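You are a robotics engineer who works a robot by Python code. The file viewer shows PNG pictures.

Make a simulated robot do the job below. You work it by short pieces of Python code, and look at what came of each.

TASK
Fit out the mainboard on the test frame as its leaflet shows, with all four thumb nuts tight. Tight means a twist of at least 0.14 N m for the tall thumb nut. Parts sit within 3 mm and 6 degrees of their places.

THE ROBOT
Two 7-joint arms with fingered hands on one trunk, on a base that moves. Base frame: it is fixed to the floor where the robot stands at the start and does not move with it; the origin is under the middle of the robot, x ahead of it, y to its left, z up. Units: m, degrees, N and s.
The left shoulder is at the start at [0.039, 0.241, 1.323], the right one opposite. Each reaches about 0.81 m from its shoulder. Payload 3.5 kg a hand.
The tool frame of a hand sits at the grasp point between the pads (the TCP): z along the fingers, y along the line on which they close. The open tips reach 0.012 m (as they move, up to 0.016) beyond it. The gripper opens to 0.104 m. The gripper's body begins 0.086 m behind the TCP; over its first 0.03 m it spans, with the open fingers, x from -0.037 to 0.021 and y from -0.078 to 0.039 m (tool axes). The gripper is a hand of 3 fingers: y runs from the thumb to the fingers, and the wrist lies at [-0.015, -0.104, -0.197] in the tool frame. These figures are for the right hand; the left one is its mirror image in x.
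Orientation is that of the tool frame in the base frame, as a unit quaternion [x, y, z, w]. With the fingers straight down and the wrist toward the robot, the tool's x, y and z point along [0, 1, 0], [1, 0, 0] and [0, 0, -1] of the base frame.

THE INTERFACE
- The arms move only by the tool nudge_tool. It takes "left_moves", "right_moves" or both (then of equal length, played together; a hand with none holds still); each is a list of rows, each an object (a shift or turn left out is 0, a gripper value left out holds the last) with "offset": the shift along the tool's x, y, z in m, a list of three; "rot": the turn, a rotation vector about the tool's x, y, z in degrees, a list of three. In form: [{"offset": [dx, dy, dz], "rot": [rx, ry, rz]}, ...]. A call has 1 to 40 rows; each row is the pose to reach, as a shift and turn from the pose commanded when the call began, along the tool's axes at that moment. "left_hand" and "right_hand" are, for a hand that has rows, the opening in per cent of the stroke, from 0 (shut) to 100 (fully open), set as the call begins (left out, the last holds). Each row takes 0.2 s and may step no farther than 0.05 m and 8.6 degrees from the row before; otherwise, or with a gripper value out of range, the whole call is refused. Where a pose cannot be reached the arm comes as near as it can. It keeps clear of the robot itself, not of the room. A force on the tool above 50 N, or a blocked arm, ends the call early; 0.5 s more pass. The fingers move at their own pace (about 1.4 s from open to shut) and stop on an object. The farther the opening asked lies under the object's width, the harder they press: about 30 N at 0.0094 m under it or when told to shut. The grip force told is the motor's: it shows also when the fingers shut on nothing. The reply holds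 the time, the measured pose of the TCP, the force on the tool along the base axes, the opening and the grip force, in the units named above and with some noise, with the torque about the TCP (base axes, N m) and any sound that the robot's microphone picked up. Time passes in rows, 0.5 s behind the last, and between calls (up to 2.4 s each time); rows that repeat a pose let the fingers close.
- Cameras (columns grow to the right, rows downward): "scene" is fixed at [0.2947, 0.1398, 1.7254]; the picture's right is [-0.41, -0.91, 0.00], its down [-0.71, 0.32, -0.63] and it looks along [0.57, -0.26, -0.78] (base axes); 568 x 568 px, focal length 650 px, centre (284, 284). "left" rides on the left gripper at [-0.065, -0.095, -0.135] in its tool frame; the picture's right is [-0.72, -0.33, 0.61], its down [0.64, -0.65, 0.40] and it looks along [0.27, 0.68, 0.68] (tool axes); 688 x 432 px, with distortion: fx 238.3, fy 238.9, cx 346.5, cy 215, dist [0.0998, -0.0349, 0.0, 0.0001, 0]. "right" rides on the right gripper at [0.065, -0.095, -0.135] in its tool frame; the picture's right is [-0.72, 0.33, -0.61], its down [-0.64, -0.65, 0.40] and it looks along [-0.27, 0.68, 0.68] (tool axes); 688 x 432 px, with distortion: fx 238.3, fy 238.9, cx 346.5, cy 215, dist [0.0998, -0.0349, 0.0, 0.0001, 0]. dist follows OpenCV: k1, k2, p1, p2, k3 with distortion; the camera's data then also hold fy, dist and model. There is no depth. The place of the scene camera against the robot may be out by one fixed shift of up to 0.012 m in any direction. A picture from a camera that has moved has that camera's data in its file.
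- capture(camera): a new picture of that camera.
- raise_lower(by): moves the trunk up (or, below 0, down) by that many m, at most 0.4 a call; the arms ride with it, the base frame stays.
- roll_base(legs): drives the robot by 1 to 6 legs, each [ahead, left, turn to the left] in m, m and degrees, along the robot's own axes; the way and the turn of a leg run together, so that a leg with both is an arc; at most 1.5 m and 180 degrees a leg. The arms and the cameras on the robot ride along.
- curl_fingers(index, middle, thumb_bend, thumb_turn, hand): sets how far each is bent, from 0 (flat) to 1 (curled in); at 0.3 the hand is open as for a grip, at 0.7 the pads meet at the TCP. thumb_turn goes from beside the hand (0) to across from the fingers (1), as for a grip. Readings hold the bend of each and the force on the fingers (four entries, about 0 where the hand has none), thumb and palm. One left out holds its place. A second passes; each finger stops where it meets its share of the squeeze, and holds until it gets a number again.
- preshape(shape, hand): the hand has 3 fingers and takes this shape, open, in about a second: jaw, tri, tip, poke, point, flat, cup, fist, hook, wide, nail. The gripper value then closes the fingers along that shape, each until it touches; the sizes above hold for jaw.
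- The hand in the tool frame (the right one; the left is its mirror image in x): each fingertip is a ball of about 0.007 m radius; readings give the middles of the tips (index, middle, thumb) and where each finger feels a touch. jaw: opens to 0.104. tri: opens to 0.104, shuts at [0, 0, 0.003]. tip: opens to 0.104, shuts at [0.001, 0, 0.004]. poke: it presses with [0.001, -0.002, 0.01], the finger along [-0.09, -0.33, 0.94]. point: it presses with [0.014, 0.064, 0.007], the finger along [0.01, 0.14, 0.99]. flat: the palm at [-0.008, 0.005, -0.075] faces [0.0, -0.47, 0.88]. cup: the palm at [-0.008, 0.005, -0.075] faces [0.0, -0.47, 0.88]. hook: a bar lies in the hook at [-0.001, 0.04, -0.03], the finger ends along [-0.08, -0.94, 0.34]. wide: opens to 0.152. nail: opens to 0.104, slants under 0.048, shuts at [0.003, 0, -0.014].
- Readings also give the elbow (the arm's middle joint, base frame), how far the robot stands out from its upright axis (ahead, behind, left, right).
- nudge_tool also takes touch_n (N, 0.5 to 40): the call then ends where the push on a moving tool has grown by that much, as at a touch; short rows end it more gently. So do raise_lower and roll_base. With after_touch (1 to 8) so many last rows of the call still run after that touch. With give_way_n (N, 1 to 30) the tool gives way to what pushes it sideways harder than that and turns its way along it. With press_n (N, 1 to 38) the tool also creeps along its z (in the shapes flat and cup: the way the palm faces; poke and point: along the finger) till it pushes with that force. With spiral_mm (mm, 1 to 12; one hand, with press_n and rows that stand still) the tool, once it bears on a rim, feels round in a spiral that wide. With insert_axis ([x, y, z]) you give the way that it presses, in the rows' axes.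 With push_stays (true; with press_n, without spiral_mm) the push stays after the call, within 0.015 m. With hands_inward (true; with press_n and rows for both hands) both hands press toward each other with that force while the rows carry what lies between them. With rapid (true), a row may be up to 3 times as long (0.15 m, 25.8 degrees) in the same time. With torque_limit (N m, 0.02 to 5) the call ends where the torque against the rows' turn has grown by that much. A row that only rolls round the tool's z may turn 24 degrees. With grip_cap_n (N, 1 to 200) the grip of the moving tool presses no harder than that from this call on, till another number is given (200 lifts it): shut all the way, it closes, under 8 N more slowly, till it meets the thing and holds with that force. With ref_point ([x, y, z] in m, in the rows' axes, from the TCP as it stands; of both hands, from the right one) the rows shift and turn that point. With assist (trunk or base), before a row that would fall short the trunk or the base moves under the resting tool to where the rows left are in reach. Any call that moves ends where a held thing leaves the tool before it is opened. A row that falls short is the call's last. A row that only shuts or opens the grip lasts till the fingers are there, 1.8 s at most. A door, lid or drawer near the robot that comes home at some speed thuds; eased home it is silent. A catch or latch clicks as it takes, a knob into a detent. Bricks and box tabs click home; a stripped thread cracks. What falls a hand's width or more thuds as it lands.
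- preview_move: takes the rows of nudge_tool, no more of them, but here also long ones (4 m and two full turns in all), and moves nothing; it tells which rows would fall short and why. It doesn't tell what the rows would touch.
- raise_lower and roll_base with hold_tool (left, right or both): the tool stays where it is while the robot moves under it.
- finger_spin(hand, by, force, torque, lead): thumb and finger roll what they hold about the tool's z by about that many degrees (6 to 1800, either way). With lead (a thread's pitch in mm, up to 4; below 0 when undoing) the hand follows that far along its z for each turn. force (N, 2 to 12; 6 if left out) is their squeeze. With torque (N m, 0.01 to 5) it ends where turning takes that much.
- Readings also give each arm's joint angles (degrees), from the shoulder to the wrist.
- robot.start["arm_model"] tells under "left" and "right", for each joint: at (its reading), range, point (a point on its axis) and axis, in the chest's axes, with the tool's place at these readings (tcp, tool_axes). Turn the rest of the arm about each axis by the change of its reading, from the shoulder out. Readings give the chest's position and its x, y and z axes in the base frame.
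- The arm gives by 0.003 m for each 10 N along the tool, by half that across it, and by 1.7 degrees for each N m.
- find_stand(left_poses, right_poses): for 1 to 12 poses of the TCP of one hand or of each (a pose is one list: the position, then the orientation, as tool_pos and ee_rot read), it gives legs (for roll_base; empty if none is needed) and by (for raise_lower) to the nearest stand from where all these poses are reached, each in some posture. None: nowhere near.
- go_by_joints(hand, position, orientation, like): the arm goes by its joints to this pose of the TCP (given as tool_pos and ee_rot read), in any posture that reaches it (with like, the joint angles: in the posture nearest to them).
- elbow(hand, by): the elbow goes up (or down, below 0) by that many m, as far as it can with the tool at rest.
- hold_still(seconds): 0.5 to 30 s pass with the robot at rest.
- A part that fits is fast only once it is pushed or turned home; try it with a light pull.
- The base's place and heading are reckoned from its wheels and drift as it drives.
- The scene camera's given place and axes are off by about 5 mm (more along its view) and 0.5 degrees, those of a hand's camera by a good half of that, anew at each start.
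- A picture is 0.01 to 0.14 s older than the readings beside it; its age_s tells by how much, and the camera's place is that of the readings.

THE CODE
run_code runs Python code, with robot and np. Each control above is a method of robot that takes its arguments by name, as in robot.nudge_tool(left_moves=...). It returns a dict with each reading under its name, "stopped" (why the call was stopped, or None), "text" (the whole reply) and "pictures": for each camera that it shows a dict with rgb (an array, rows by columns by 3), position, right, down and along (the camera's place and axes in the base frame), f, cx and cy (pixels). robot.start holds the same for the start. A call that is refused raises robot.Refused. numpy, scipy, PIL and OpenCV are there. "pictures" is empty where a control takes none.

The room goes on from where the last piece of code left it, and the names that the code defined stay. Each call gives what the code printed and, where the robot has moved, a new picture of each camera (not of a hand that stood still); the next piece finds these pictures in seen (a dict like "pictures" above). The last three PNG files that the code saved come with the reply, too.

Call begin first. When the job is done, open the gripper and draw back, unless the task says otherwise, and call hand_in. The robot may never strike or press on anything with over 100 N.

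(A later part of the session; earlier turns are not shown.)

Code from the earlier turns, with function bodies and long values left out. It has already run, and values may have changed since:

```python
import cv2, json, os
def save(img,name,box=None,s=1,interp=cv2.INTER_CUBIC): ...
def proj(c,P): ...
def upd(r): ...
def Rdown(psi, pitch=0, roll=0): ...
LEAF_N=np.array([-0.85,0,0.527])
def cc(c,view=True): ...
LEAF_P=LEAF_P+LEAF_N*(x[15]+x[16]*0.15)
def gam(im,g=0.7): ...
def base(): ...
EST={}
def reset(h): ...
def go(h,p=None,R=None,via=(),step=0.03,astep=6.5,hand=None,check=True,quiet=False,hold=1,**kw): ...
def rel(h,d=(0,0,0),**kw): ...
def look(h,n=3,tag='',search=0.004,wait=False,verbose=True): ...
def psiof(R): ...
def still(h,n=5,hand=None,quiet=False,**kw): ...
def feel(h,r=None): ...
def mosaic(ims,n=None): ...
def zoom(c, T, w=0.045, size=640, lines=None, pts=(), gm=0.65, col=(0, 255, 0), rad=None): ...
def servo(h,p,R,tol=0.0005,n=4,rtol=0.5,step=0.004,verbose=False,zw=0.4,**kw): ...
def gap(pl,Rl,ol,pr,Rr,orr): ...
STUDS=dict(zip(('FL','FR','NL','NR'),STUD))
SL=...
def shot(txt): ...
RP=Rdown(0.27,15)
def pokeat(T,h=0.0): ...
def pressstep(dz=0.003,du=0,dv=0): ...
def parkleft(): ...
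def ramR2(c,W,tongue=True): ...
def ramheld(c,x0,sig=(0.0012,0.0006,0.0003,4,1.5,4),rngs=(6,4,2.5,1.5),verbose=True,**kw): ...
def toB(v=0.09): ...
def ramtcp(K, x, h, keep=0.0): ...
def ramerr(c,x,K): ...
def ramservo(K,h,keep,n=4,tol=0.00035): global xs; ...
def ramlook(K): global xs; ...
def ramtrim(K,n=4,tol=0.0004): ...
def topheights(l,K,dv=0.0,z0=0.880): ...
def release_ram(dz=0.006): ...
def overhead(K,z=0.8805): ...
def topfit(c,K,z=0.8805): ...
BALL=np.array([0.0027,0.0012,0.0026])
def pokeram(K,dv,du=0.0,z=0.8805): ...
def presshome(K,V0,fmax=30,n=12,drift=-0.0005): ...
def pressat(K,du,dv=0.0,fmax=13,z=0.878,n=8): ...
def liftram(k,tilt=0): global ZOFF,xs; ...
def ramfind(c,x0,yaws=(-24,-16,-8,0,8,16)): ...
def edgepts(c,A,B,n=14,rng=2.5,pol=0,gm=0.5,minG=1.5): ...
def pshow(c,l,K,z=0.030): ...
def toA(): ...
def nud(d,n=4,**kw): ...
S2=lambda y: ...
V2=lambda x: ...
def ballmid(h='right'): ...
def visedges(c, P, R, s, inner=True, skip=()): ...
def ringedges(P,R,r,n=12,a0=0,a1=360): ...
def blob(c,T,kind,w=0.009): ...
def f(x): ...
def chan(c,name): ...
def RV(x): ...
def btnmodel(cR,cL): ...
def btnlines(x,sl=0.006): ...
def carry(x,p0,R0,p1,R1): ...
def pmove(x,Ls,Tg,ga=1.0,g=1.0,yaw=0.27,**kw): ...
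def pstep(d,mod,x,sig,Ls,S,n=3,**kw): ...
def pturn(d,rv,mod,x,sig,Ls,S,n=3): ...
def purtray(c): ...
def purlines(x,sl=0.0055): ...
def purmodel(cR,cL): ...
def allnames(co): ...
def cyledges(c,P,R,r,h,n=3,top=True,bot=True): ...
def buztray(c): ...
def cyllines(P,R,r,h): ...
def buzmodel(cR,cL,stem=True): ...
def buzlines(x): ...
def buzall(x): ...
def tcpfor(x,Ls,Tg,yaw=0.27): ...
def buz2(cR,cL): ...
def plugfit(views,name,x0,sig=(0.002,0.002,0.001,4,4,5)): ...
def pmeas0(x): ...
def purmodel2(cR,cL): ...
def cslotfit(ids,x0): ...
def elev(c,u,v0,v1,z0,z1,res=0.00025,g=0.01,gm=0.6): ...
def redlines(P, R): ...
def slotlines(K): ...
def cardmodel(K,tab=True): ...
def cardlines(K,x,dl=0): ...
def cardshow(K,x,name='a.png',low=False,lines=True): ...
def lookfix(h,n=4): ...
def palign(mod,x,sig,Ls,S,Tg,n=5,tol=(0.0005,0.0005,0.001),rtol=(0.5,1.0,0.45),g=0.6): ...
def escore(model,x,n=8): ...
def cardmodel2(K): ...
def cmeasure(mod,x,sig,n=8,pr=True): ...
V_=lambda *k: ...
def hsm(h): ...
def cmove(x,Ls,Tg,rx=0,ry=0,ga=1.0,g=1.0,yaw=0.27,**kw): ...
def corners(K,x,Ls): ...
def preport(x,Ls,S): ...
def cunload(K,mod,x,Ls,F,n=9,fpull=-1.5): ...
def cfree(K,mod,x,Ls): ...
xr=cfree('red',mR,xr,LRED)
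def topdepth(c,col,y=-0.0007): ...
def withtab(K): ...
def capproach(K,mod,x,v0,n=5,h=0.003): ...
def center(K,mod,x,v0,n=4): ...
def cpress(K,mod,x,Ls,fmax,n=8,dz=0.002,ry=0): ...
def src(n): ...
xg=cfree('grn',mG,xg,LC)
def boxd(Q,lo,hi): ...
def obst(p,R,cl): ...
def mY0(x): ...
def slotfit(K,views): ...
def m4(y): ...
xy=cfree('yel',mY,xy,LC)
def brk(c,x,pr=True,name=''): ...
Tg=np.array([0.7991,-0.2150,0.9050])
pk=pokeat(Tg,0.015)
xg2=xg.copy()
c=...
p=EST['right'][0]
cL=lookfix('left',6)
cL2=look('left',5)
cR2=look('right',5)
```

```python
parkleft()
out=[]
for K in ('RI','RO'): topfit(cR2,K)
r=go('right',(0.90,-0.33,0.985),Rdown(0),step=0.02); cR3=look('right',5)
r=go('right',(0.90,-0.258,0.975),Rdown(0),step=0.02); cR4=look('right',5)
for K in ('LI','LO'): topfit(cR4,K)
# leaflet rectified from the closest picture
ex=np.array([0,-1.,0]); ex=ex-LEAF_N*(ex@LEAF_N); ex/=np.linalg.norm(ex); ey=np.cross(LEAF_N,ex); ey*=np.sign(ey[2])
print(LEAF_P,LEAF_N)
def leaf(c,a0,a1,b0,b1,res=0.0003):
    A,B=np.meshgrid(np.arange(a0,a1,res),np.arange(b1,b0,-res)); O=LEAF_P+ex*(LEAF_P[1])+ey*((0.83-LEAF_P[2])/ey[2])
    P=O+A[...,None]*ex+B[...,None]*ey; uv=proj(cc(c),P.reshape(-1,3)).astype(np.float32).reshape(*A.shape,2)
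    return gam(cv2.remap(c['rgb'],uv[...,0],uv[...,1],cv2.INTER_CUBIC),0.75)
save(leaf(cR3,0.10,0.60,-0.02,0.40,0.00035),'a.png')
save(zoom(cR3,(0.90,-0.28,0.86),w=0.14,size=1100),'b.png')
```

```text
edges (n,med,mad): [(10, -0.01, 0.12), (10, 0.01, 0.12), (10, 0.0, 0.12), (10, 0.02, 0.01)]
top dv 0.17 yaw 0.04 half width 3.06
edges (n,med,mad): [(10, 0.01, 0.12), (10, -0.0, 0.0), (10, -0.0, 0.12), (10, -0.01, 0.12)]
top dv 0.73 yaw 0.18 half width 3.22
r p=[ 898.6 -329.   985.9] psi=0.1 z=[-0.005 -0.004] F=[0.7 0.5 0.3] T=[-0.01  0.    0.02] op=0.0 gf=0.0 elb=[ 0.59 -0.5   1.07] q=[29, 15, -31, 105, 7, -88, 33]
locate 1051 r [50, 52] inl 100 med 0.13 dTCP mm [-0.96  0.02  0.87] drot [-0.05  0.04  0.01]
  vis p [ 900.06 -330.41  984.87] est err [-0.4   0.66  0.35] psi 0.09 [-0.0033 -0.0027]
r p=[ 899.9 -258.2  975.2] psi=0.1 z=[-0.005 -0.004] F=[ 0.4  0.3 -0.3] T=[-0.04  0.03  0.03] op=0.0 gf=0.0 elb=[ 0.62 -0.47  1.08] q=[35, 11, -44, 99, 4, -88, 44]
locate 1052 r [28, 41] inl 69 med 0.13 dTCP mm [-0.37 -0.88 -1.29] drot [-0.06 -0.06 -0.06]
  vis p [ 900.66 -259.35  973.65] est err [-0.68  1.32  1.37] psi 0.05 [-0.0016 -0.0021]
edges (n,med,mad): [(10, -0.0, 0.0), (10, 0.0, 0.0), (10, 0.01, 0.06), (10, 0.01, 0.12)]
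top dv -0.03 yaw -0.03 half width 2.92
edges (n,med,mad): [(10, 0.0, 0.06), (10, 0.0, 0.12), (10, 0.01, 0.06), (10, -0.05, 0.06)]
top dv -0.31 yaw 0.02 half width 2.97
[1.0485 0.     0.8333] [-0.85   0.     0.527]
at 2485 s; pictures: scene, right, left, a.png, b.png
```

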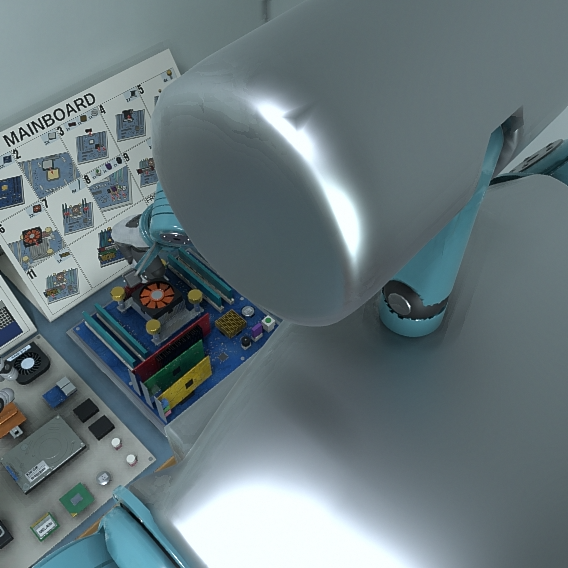

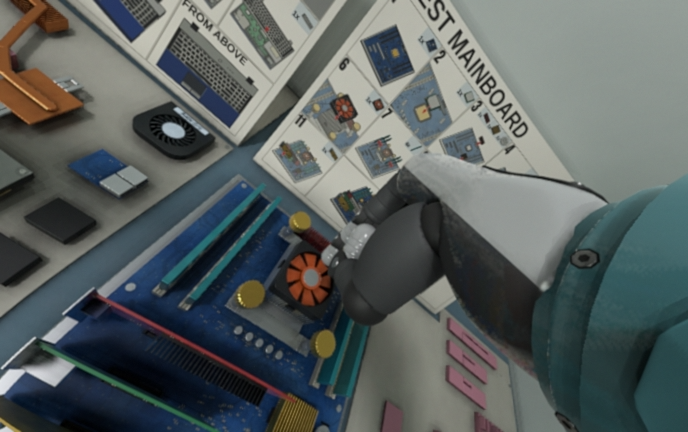

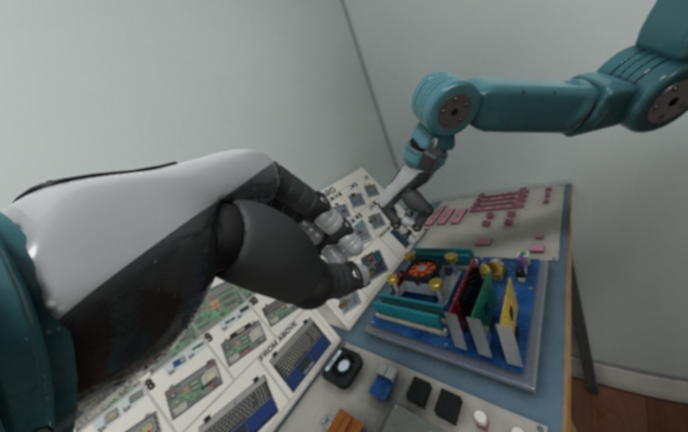

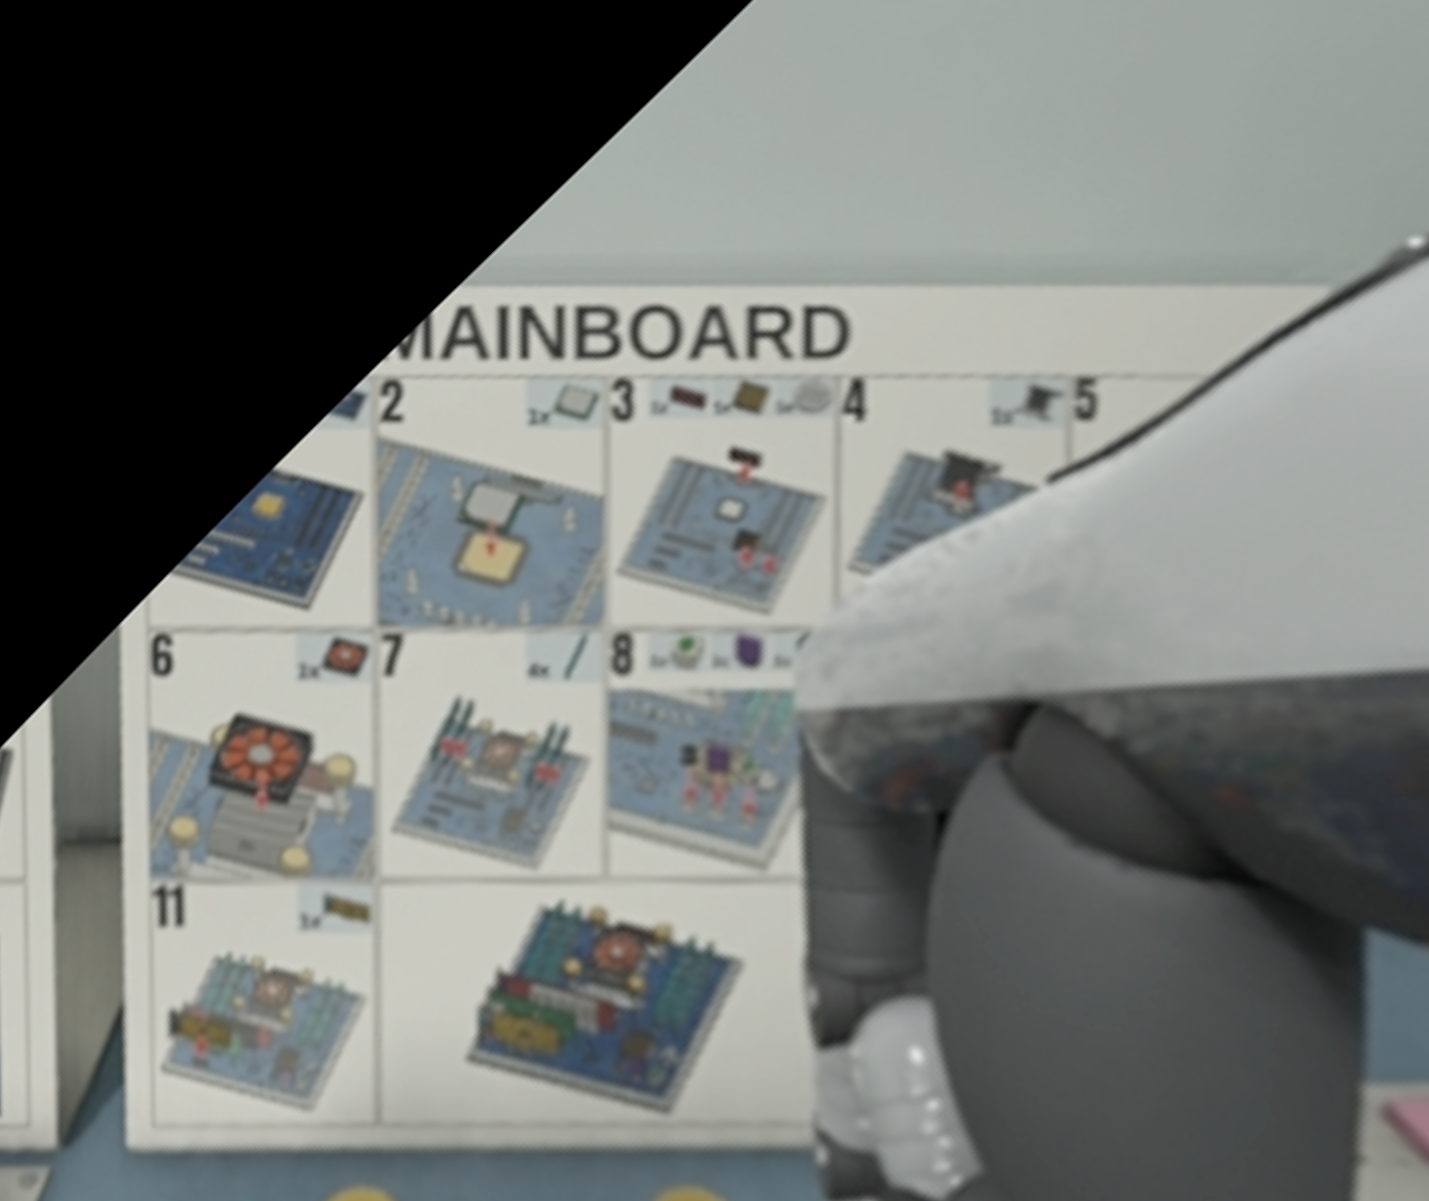

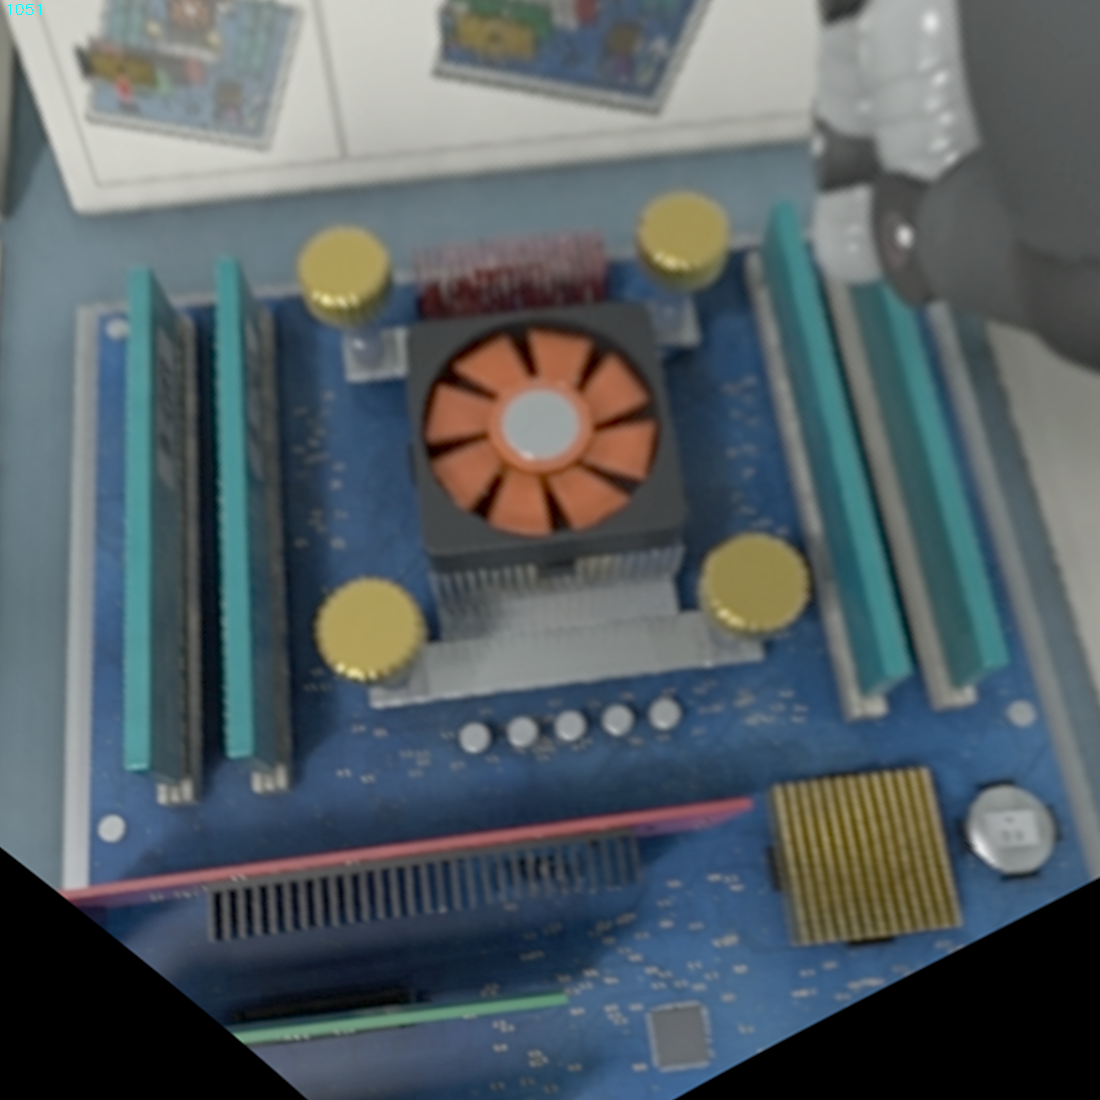

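```python
r=go('right',(0.82,-0.44,1.02),Rdown(0),via=[((0.88,-0.30,1.02),Rdown(0))],step=0.025); cR5=look('right',5)
print({k:np.round(v,4).tolist() for k,v in STUDS.items()})
ring=lambda s,z,rad:[np.array([s[0]+rad*np.cos(a),s[1]+rad*np.sin(a),z]) for a in np.linspace(0,2*np.pi,25)]
ims=[zoom(c_,np.r_[s[:2],0.888],w=0.025,size=400,lines=[ring(s,0.8964,0.0112)]) for c_ in (cL2,cR5) for s in STUDS.values()]
save(mosaic(ims,4),'a.png')
save(zoom(cR5,(0.785,-0.36,0.855),w=0.06,size=900),'b.png')
b=base()
r=go('right',(b[0]+0.39,b[1]-0.28,1.10),Rdown(0),step=0.03)
r=upd(robot.preshape(shape='jaw',hand='right')); reset('right')
r=still('right',8,hand=100,grip_cap_n=200); r=still('left',8,hand=100)
print(np.round(EST['left'][0],3),np.round(EST['right'][0],3))
```

```text
r p=[ 818.8 -438.3 1019.8] psi=-0.3 z=[-0.002 -0.001] F=[ 0.7  0.4 -0.1] T=[ 0.03 -0.   -0.01] op=0.0 gf=0.0 elb=[ 0.52 -0.62  1.1 ] q=[17, 40, -21, 129, 24, -90, 39]
locate 1053 r [57, 70] inl 126 med 0.13 dTCP mm [-1.23 -0.38  0.36] drot [0.08 0.02 0.  ]
  vis p [ 819.3  -438.59 1020.06] est err [ 0.17 -0.68 -0.16] psi -0.29 [-0.0001  0.0007]
{'FL': [0.9655, -0.2374, 0.0], 'FR': [0.9659, -0.3214, 0.0], 'NL': [0.8735, -0.2378, 0.0], 'NR': [0.8739, -0.3218, 0.0]}
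r p=[ 786.  -469.1 1101.2] psi=0.2 z=[-0.005  0.004] F=[-0.5 -0.3 -0.2] T=[-0.04 -0.04  0.  ] op=0.0 gf=0.2 elb=[ 0.53 -0.65  1.13] q=[20, 47, -8, 139, 41, -101, 40]
r p=[ 786.1 -469.  1100.9] psi=0.2 z=[-0.005  0.004] F=[ 0.5 -0.1 -0.2] T=[ 0.    0.01 -0.03] op=97.8 gf=0.0 elb=[ 0.53 -0.65  1.13] q=[20, 47, -8, 139, 41, -101, 40] meanF=[-0.1  0.  -0.1]
  tips [[6.0, 59.4, 3.2], [-10.8, 59.4, 4.4], [-0.2, -58.6, 1.2]] ff [0.1, 0.0, 0.0, 0.0, 0.0, 0.0]
l p=[ 784.8   -8.5 1102.1] psi=-40.0 z=[ 0.09  -0.636] F=[-0.8 -0.9 -0.2] T=[-0.02 -0.02  0.  ] op=97.0 gf=0.1 elb=[0.46 0.29 1.13] q=[1, 51, -3, 122, 101, -46, -25] meanF=[-0.1  0.  -0. ]
  tips [[-6.3, 55.1, 3.6], [11.2, 58.4, 4.0], [0.0, -60.0, 0.8]] ff [0.0, 0.0, 0.0, 0.0, 0.0, 0.1]
[ 0.787 -0.009  1.1  ] [ 0.786 -0.469  1.101]
at 2498 s; pictures: scene, right, left, a.png, b.png
```

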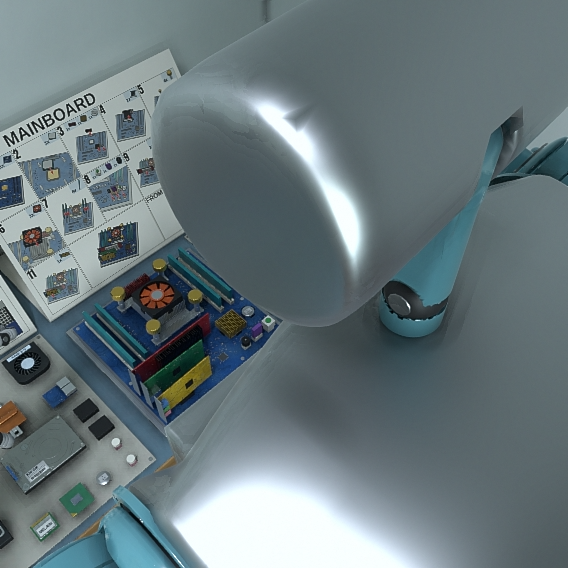

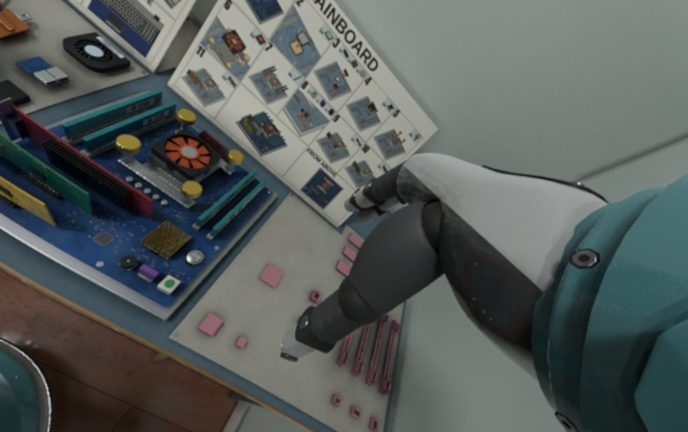

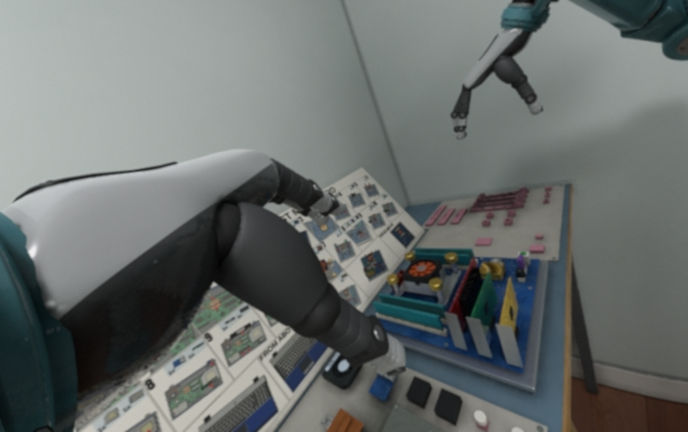

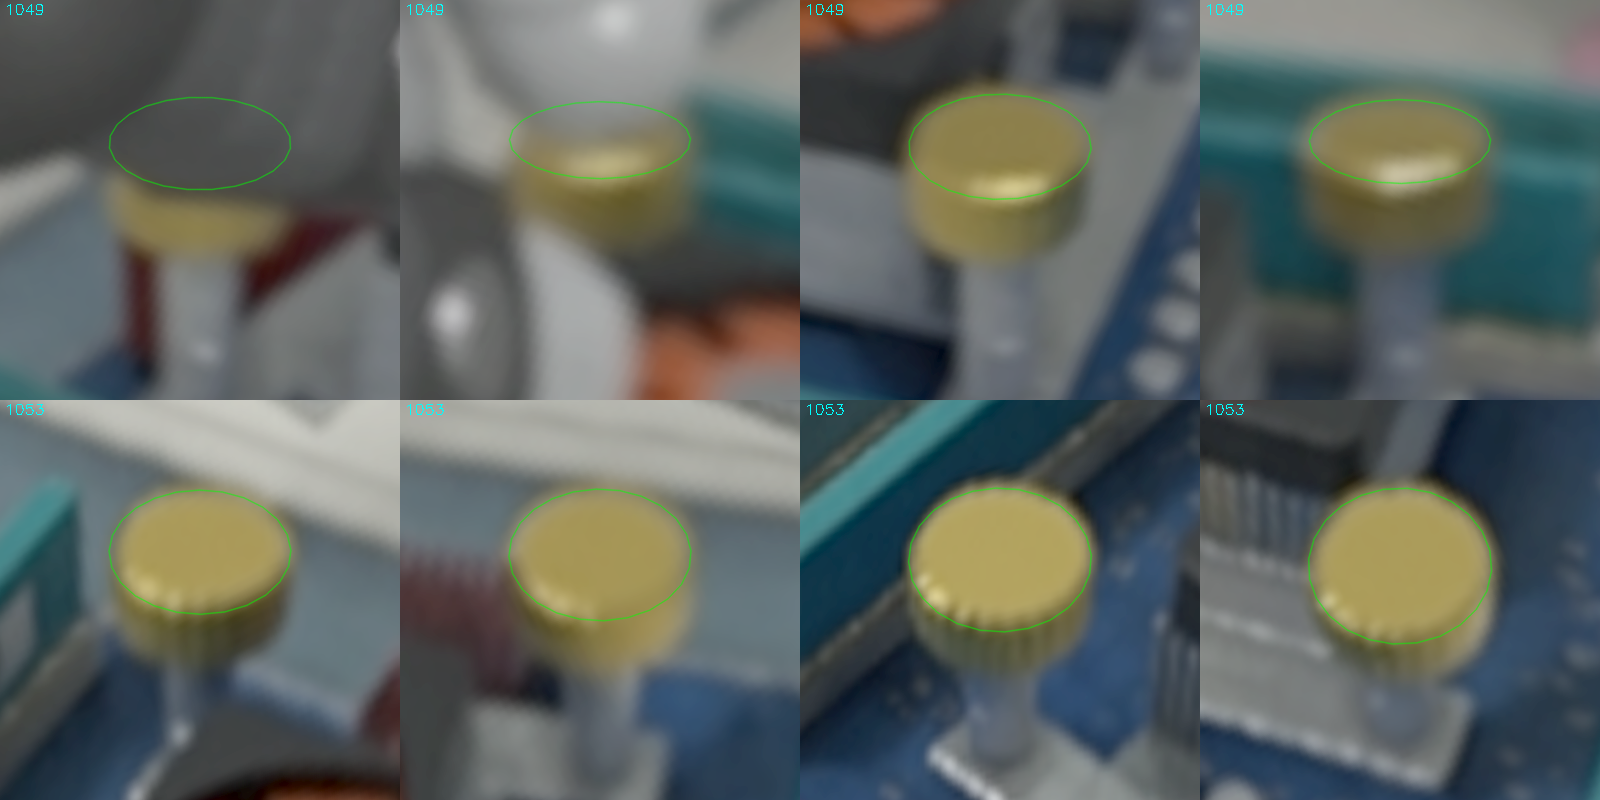

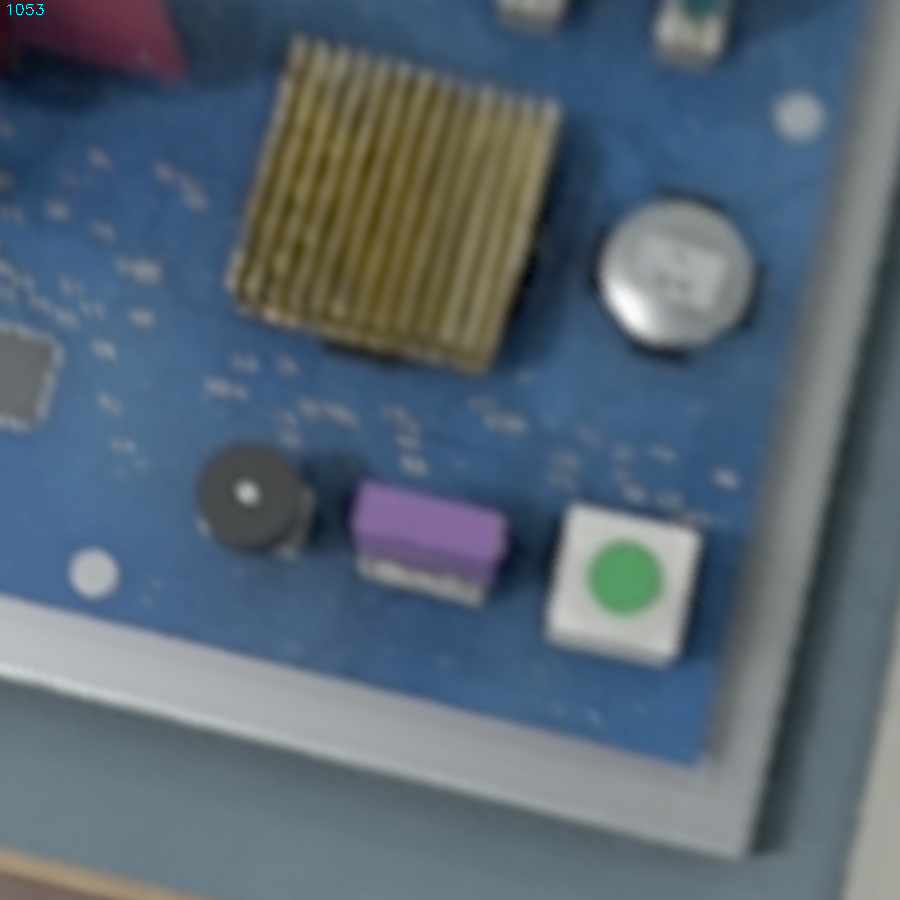

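Request:
hand_in()

```text
Handed in.
```

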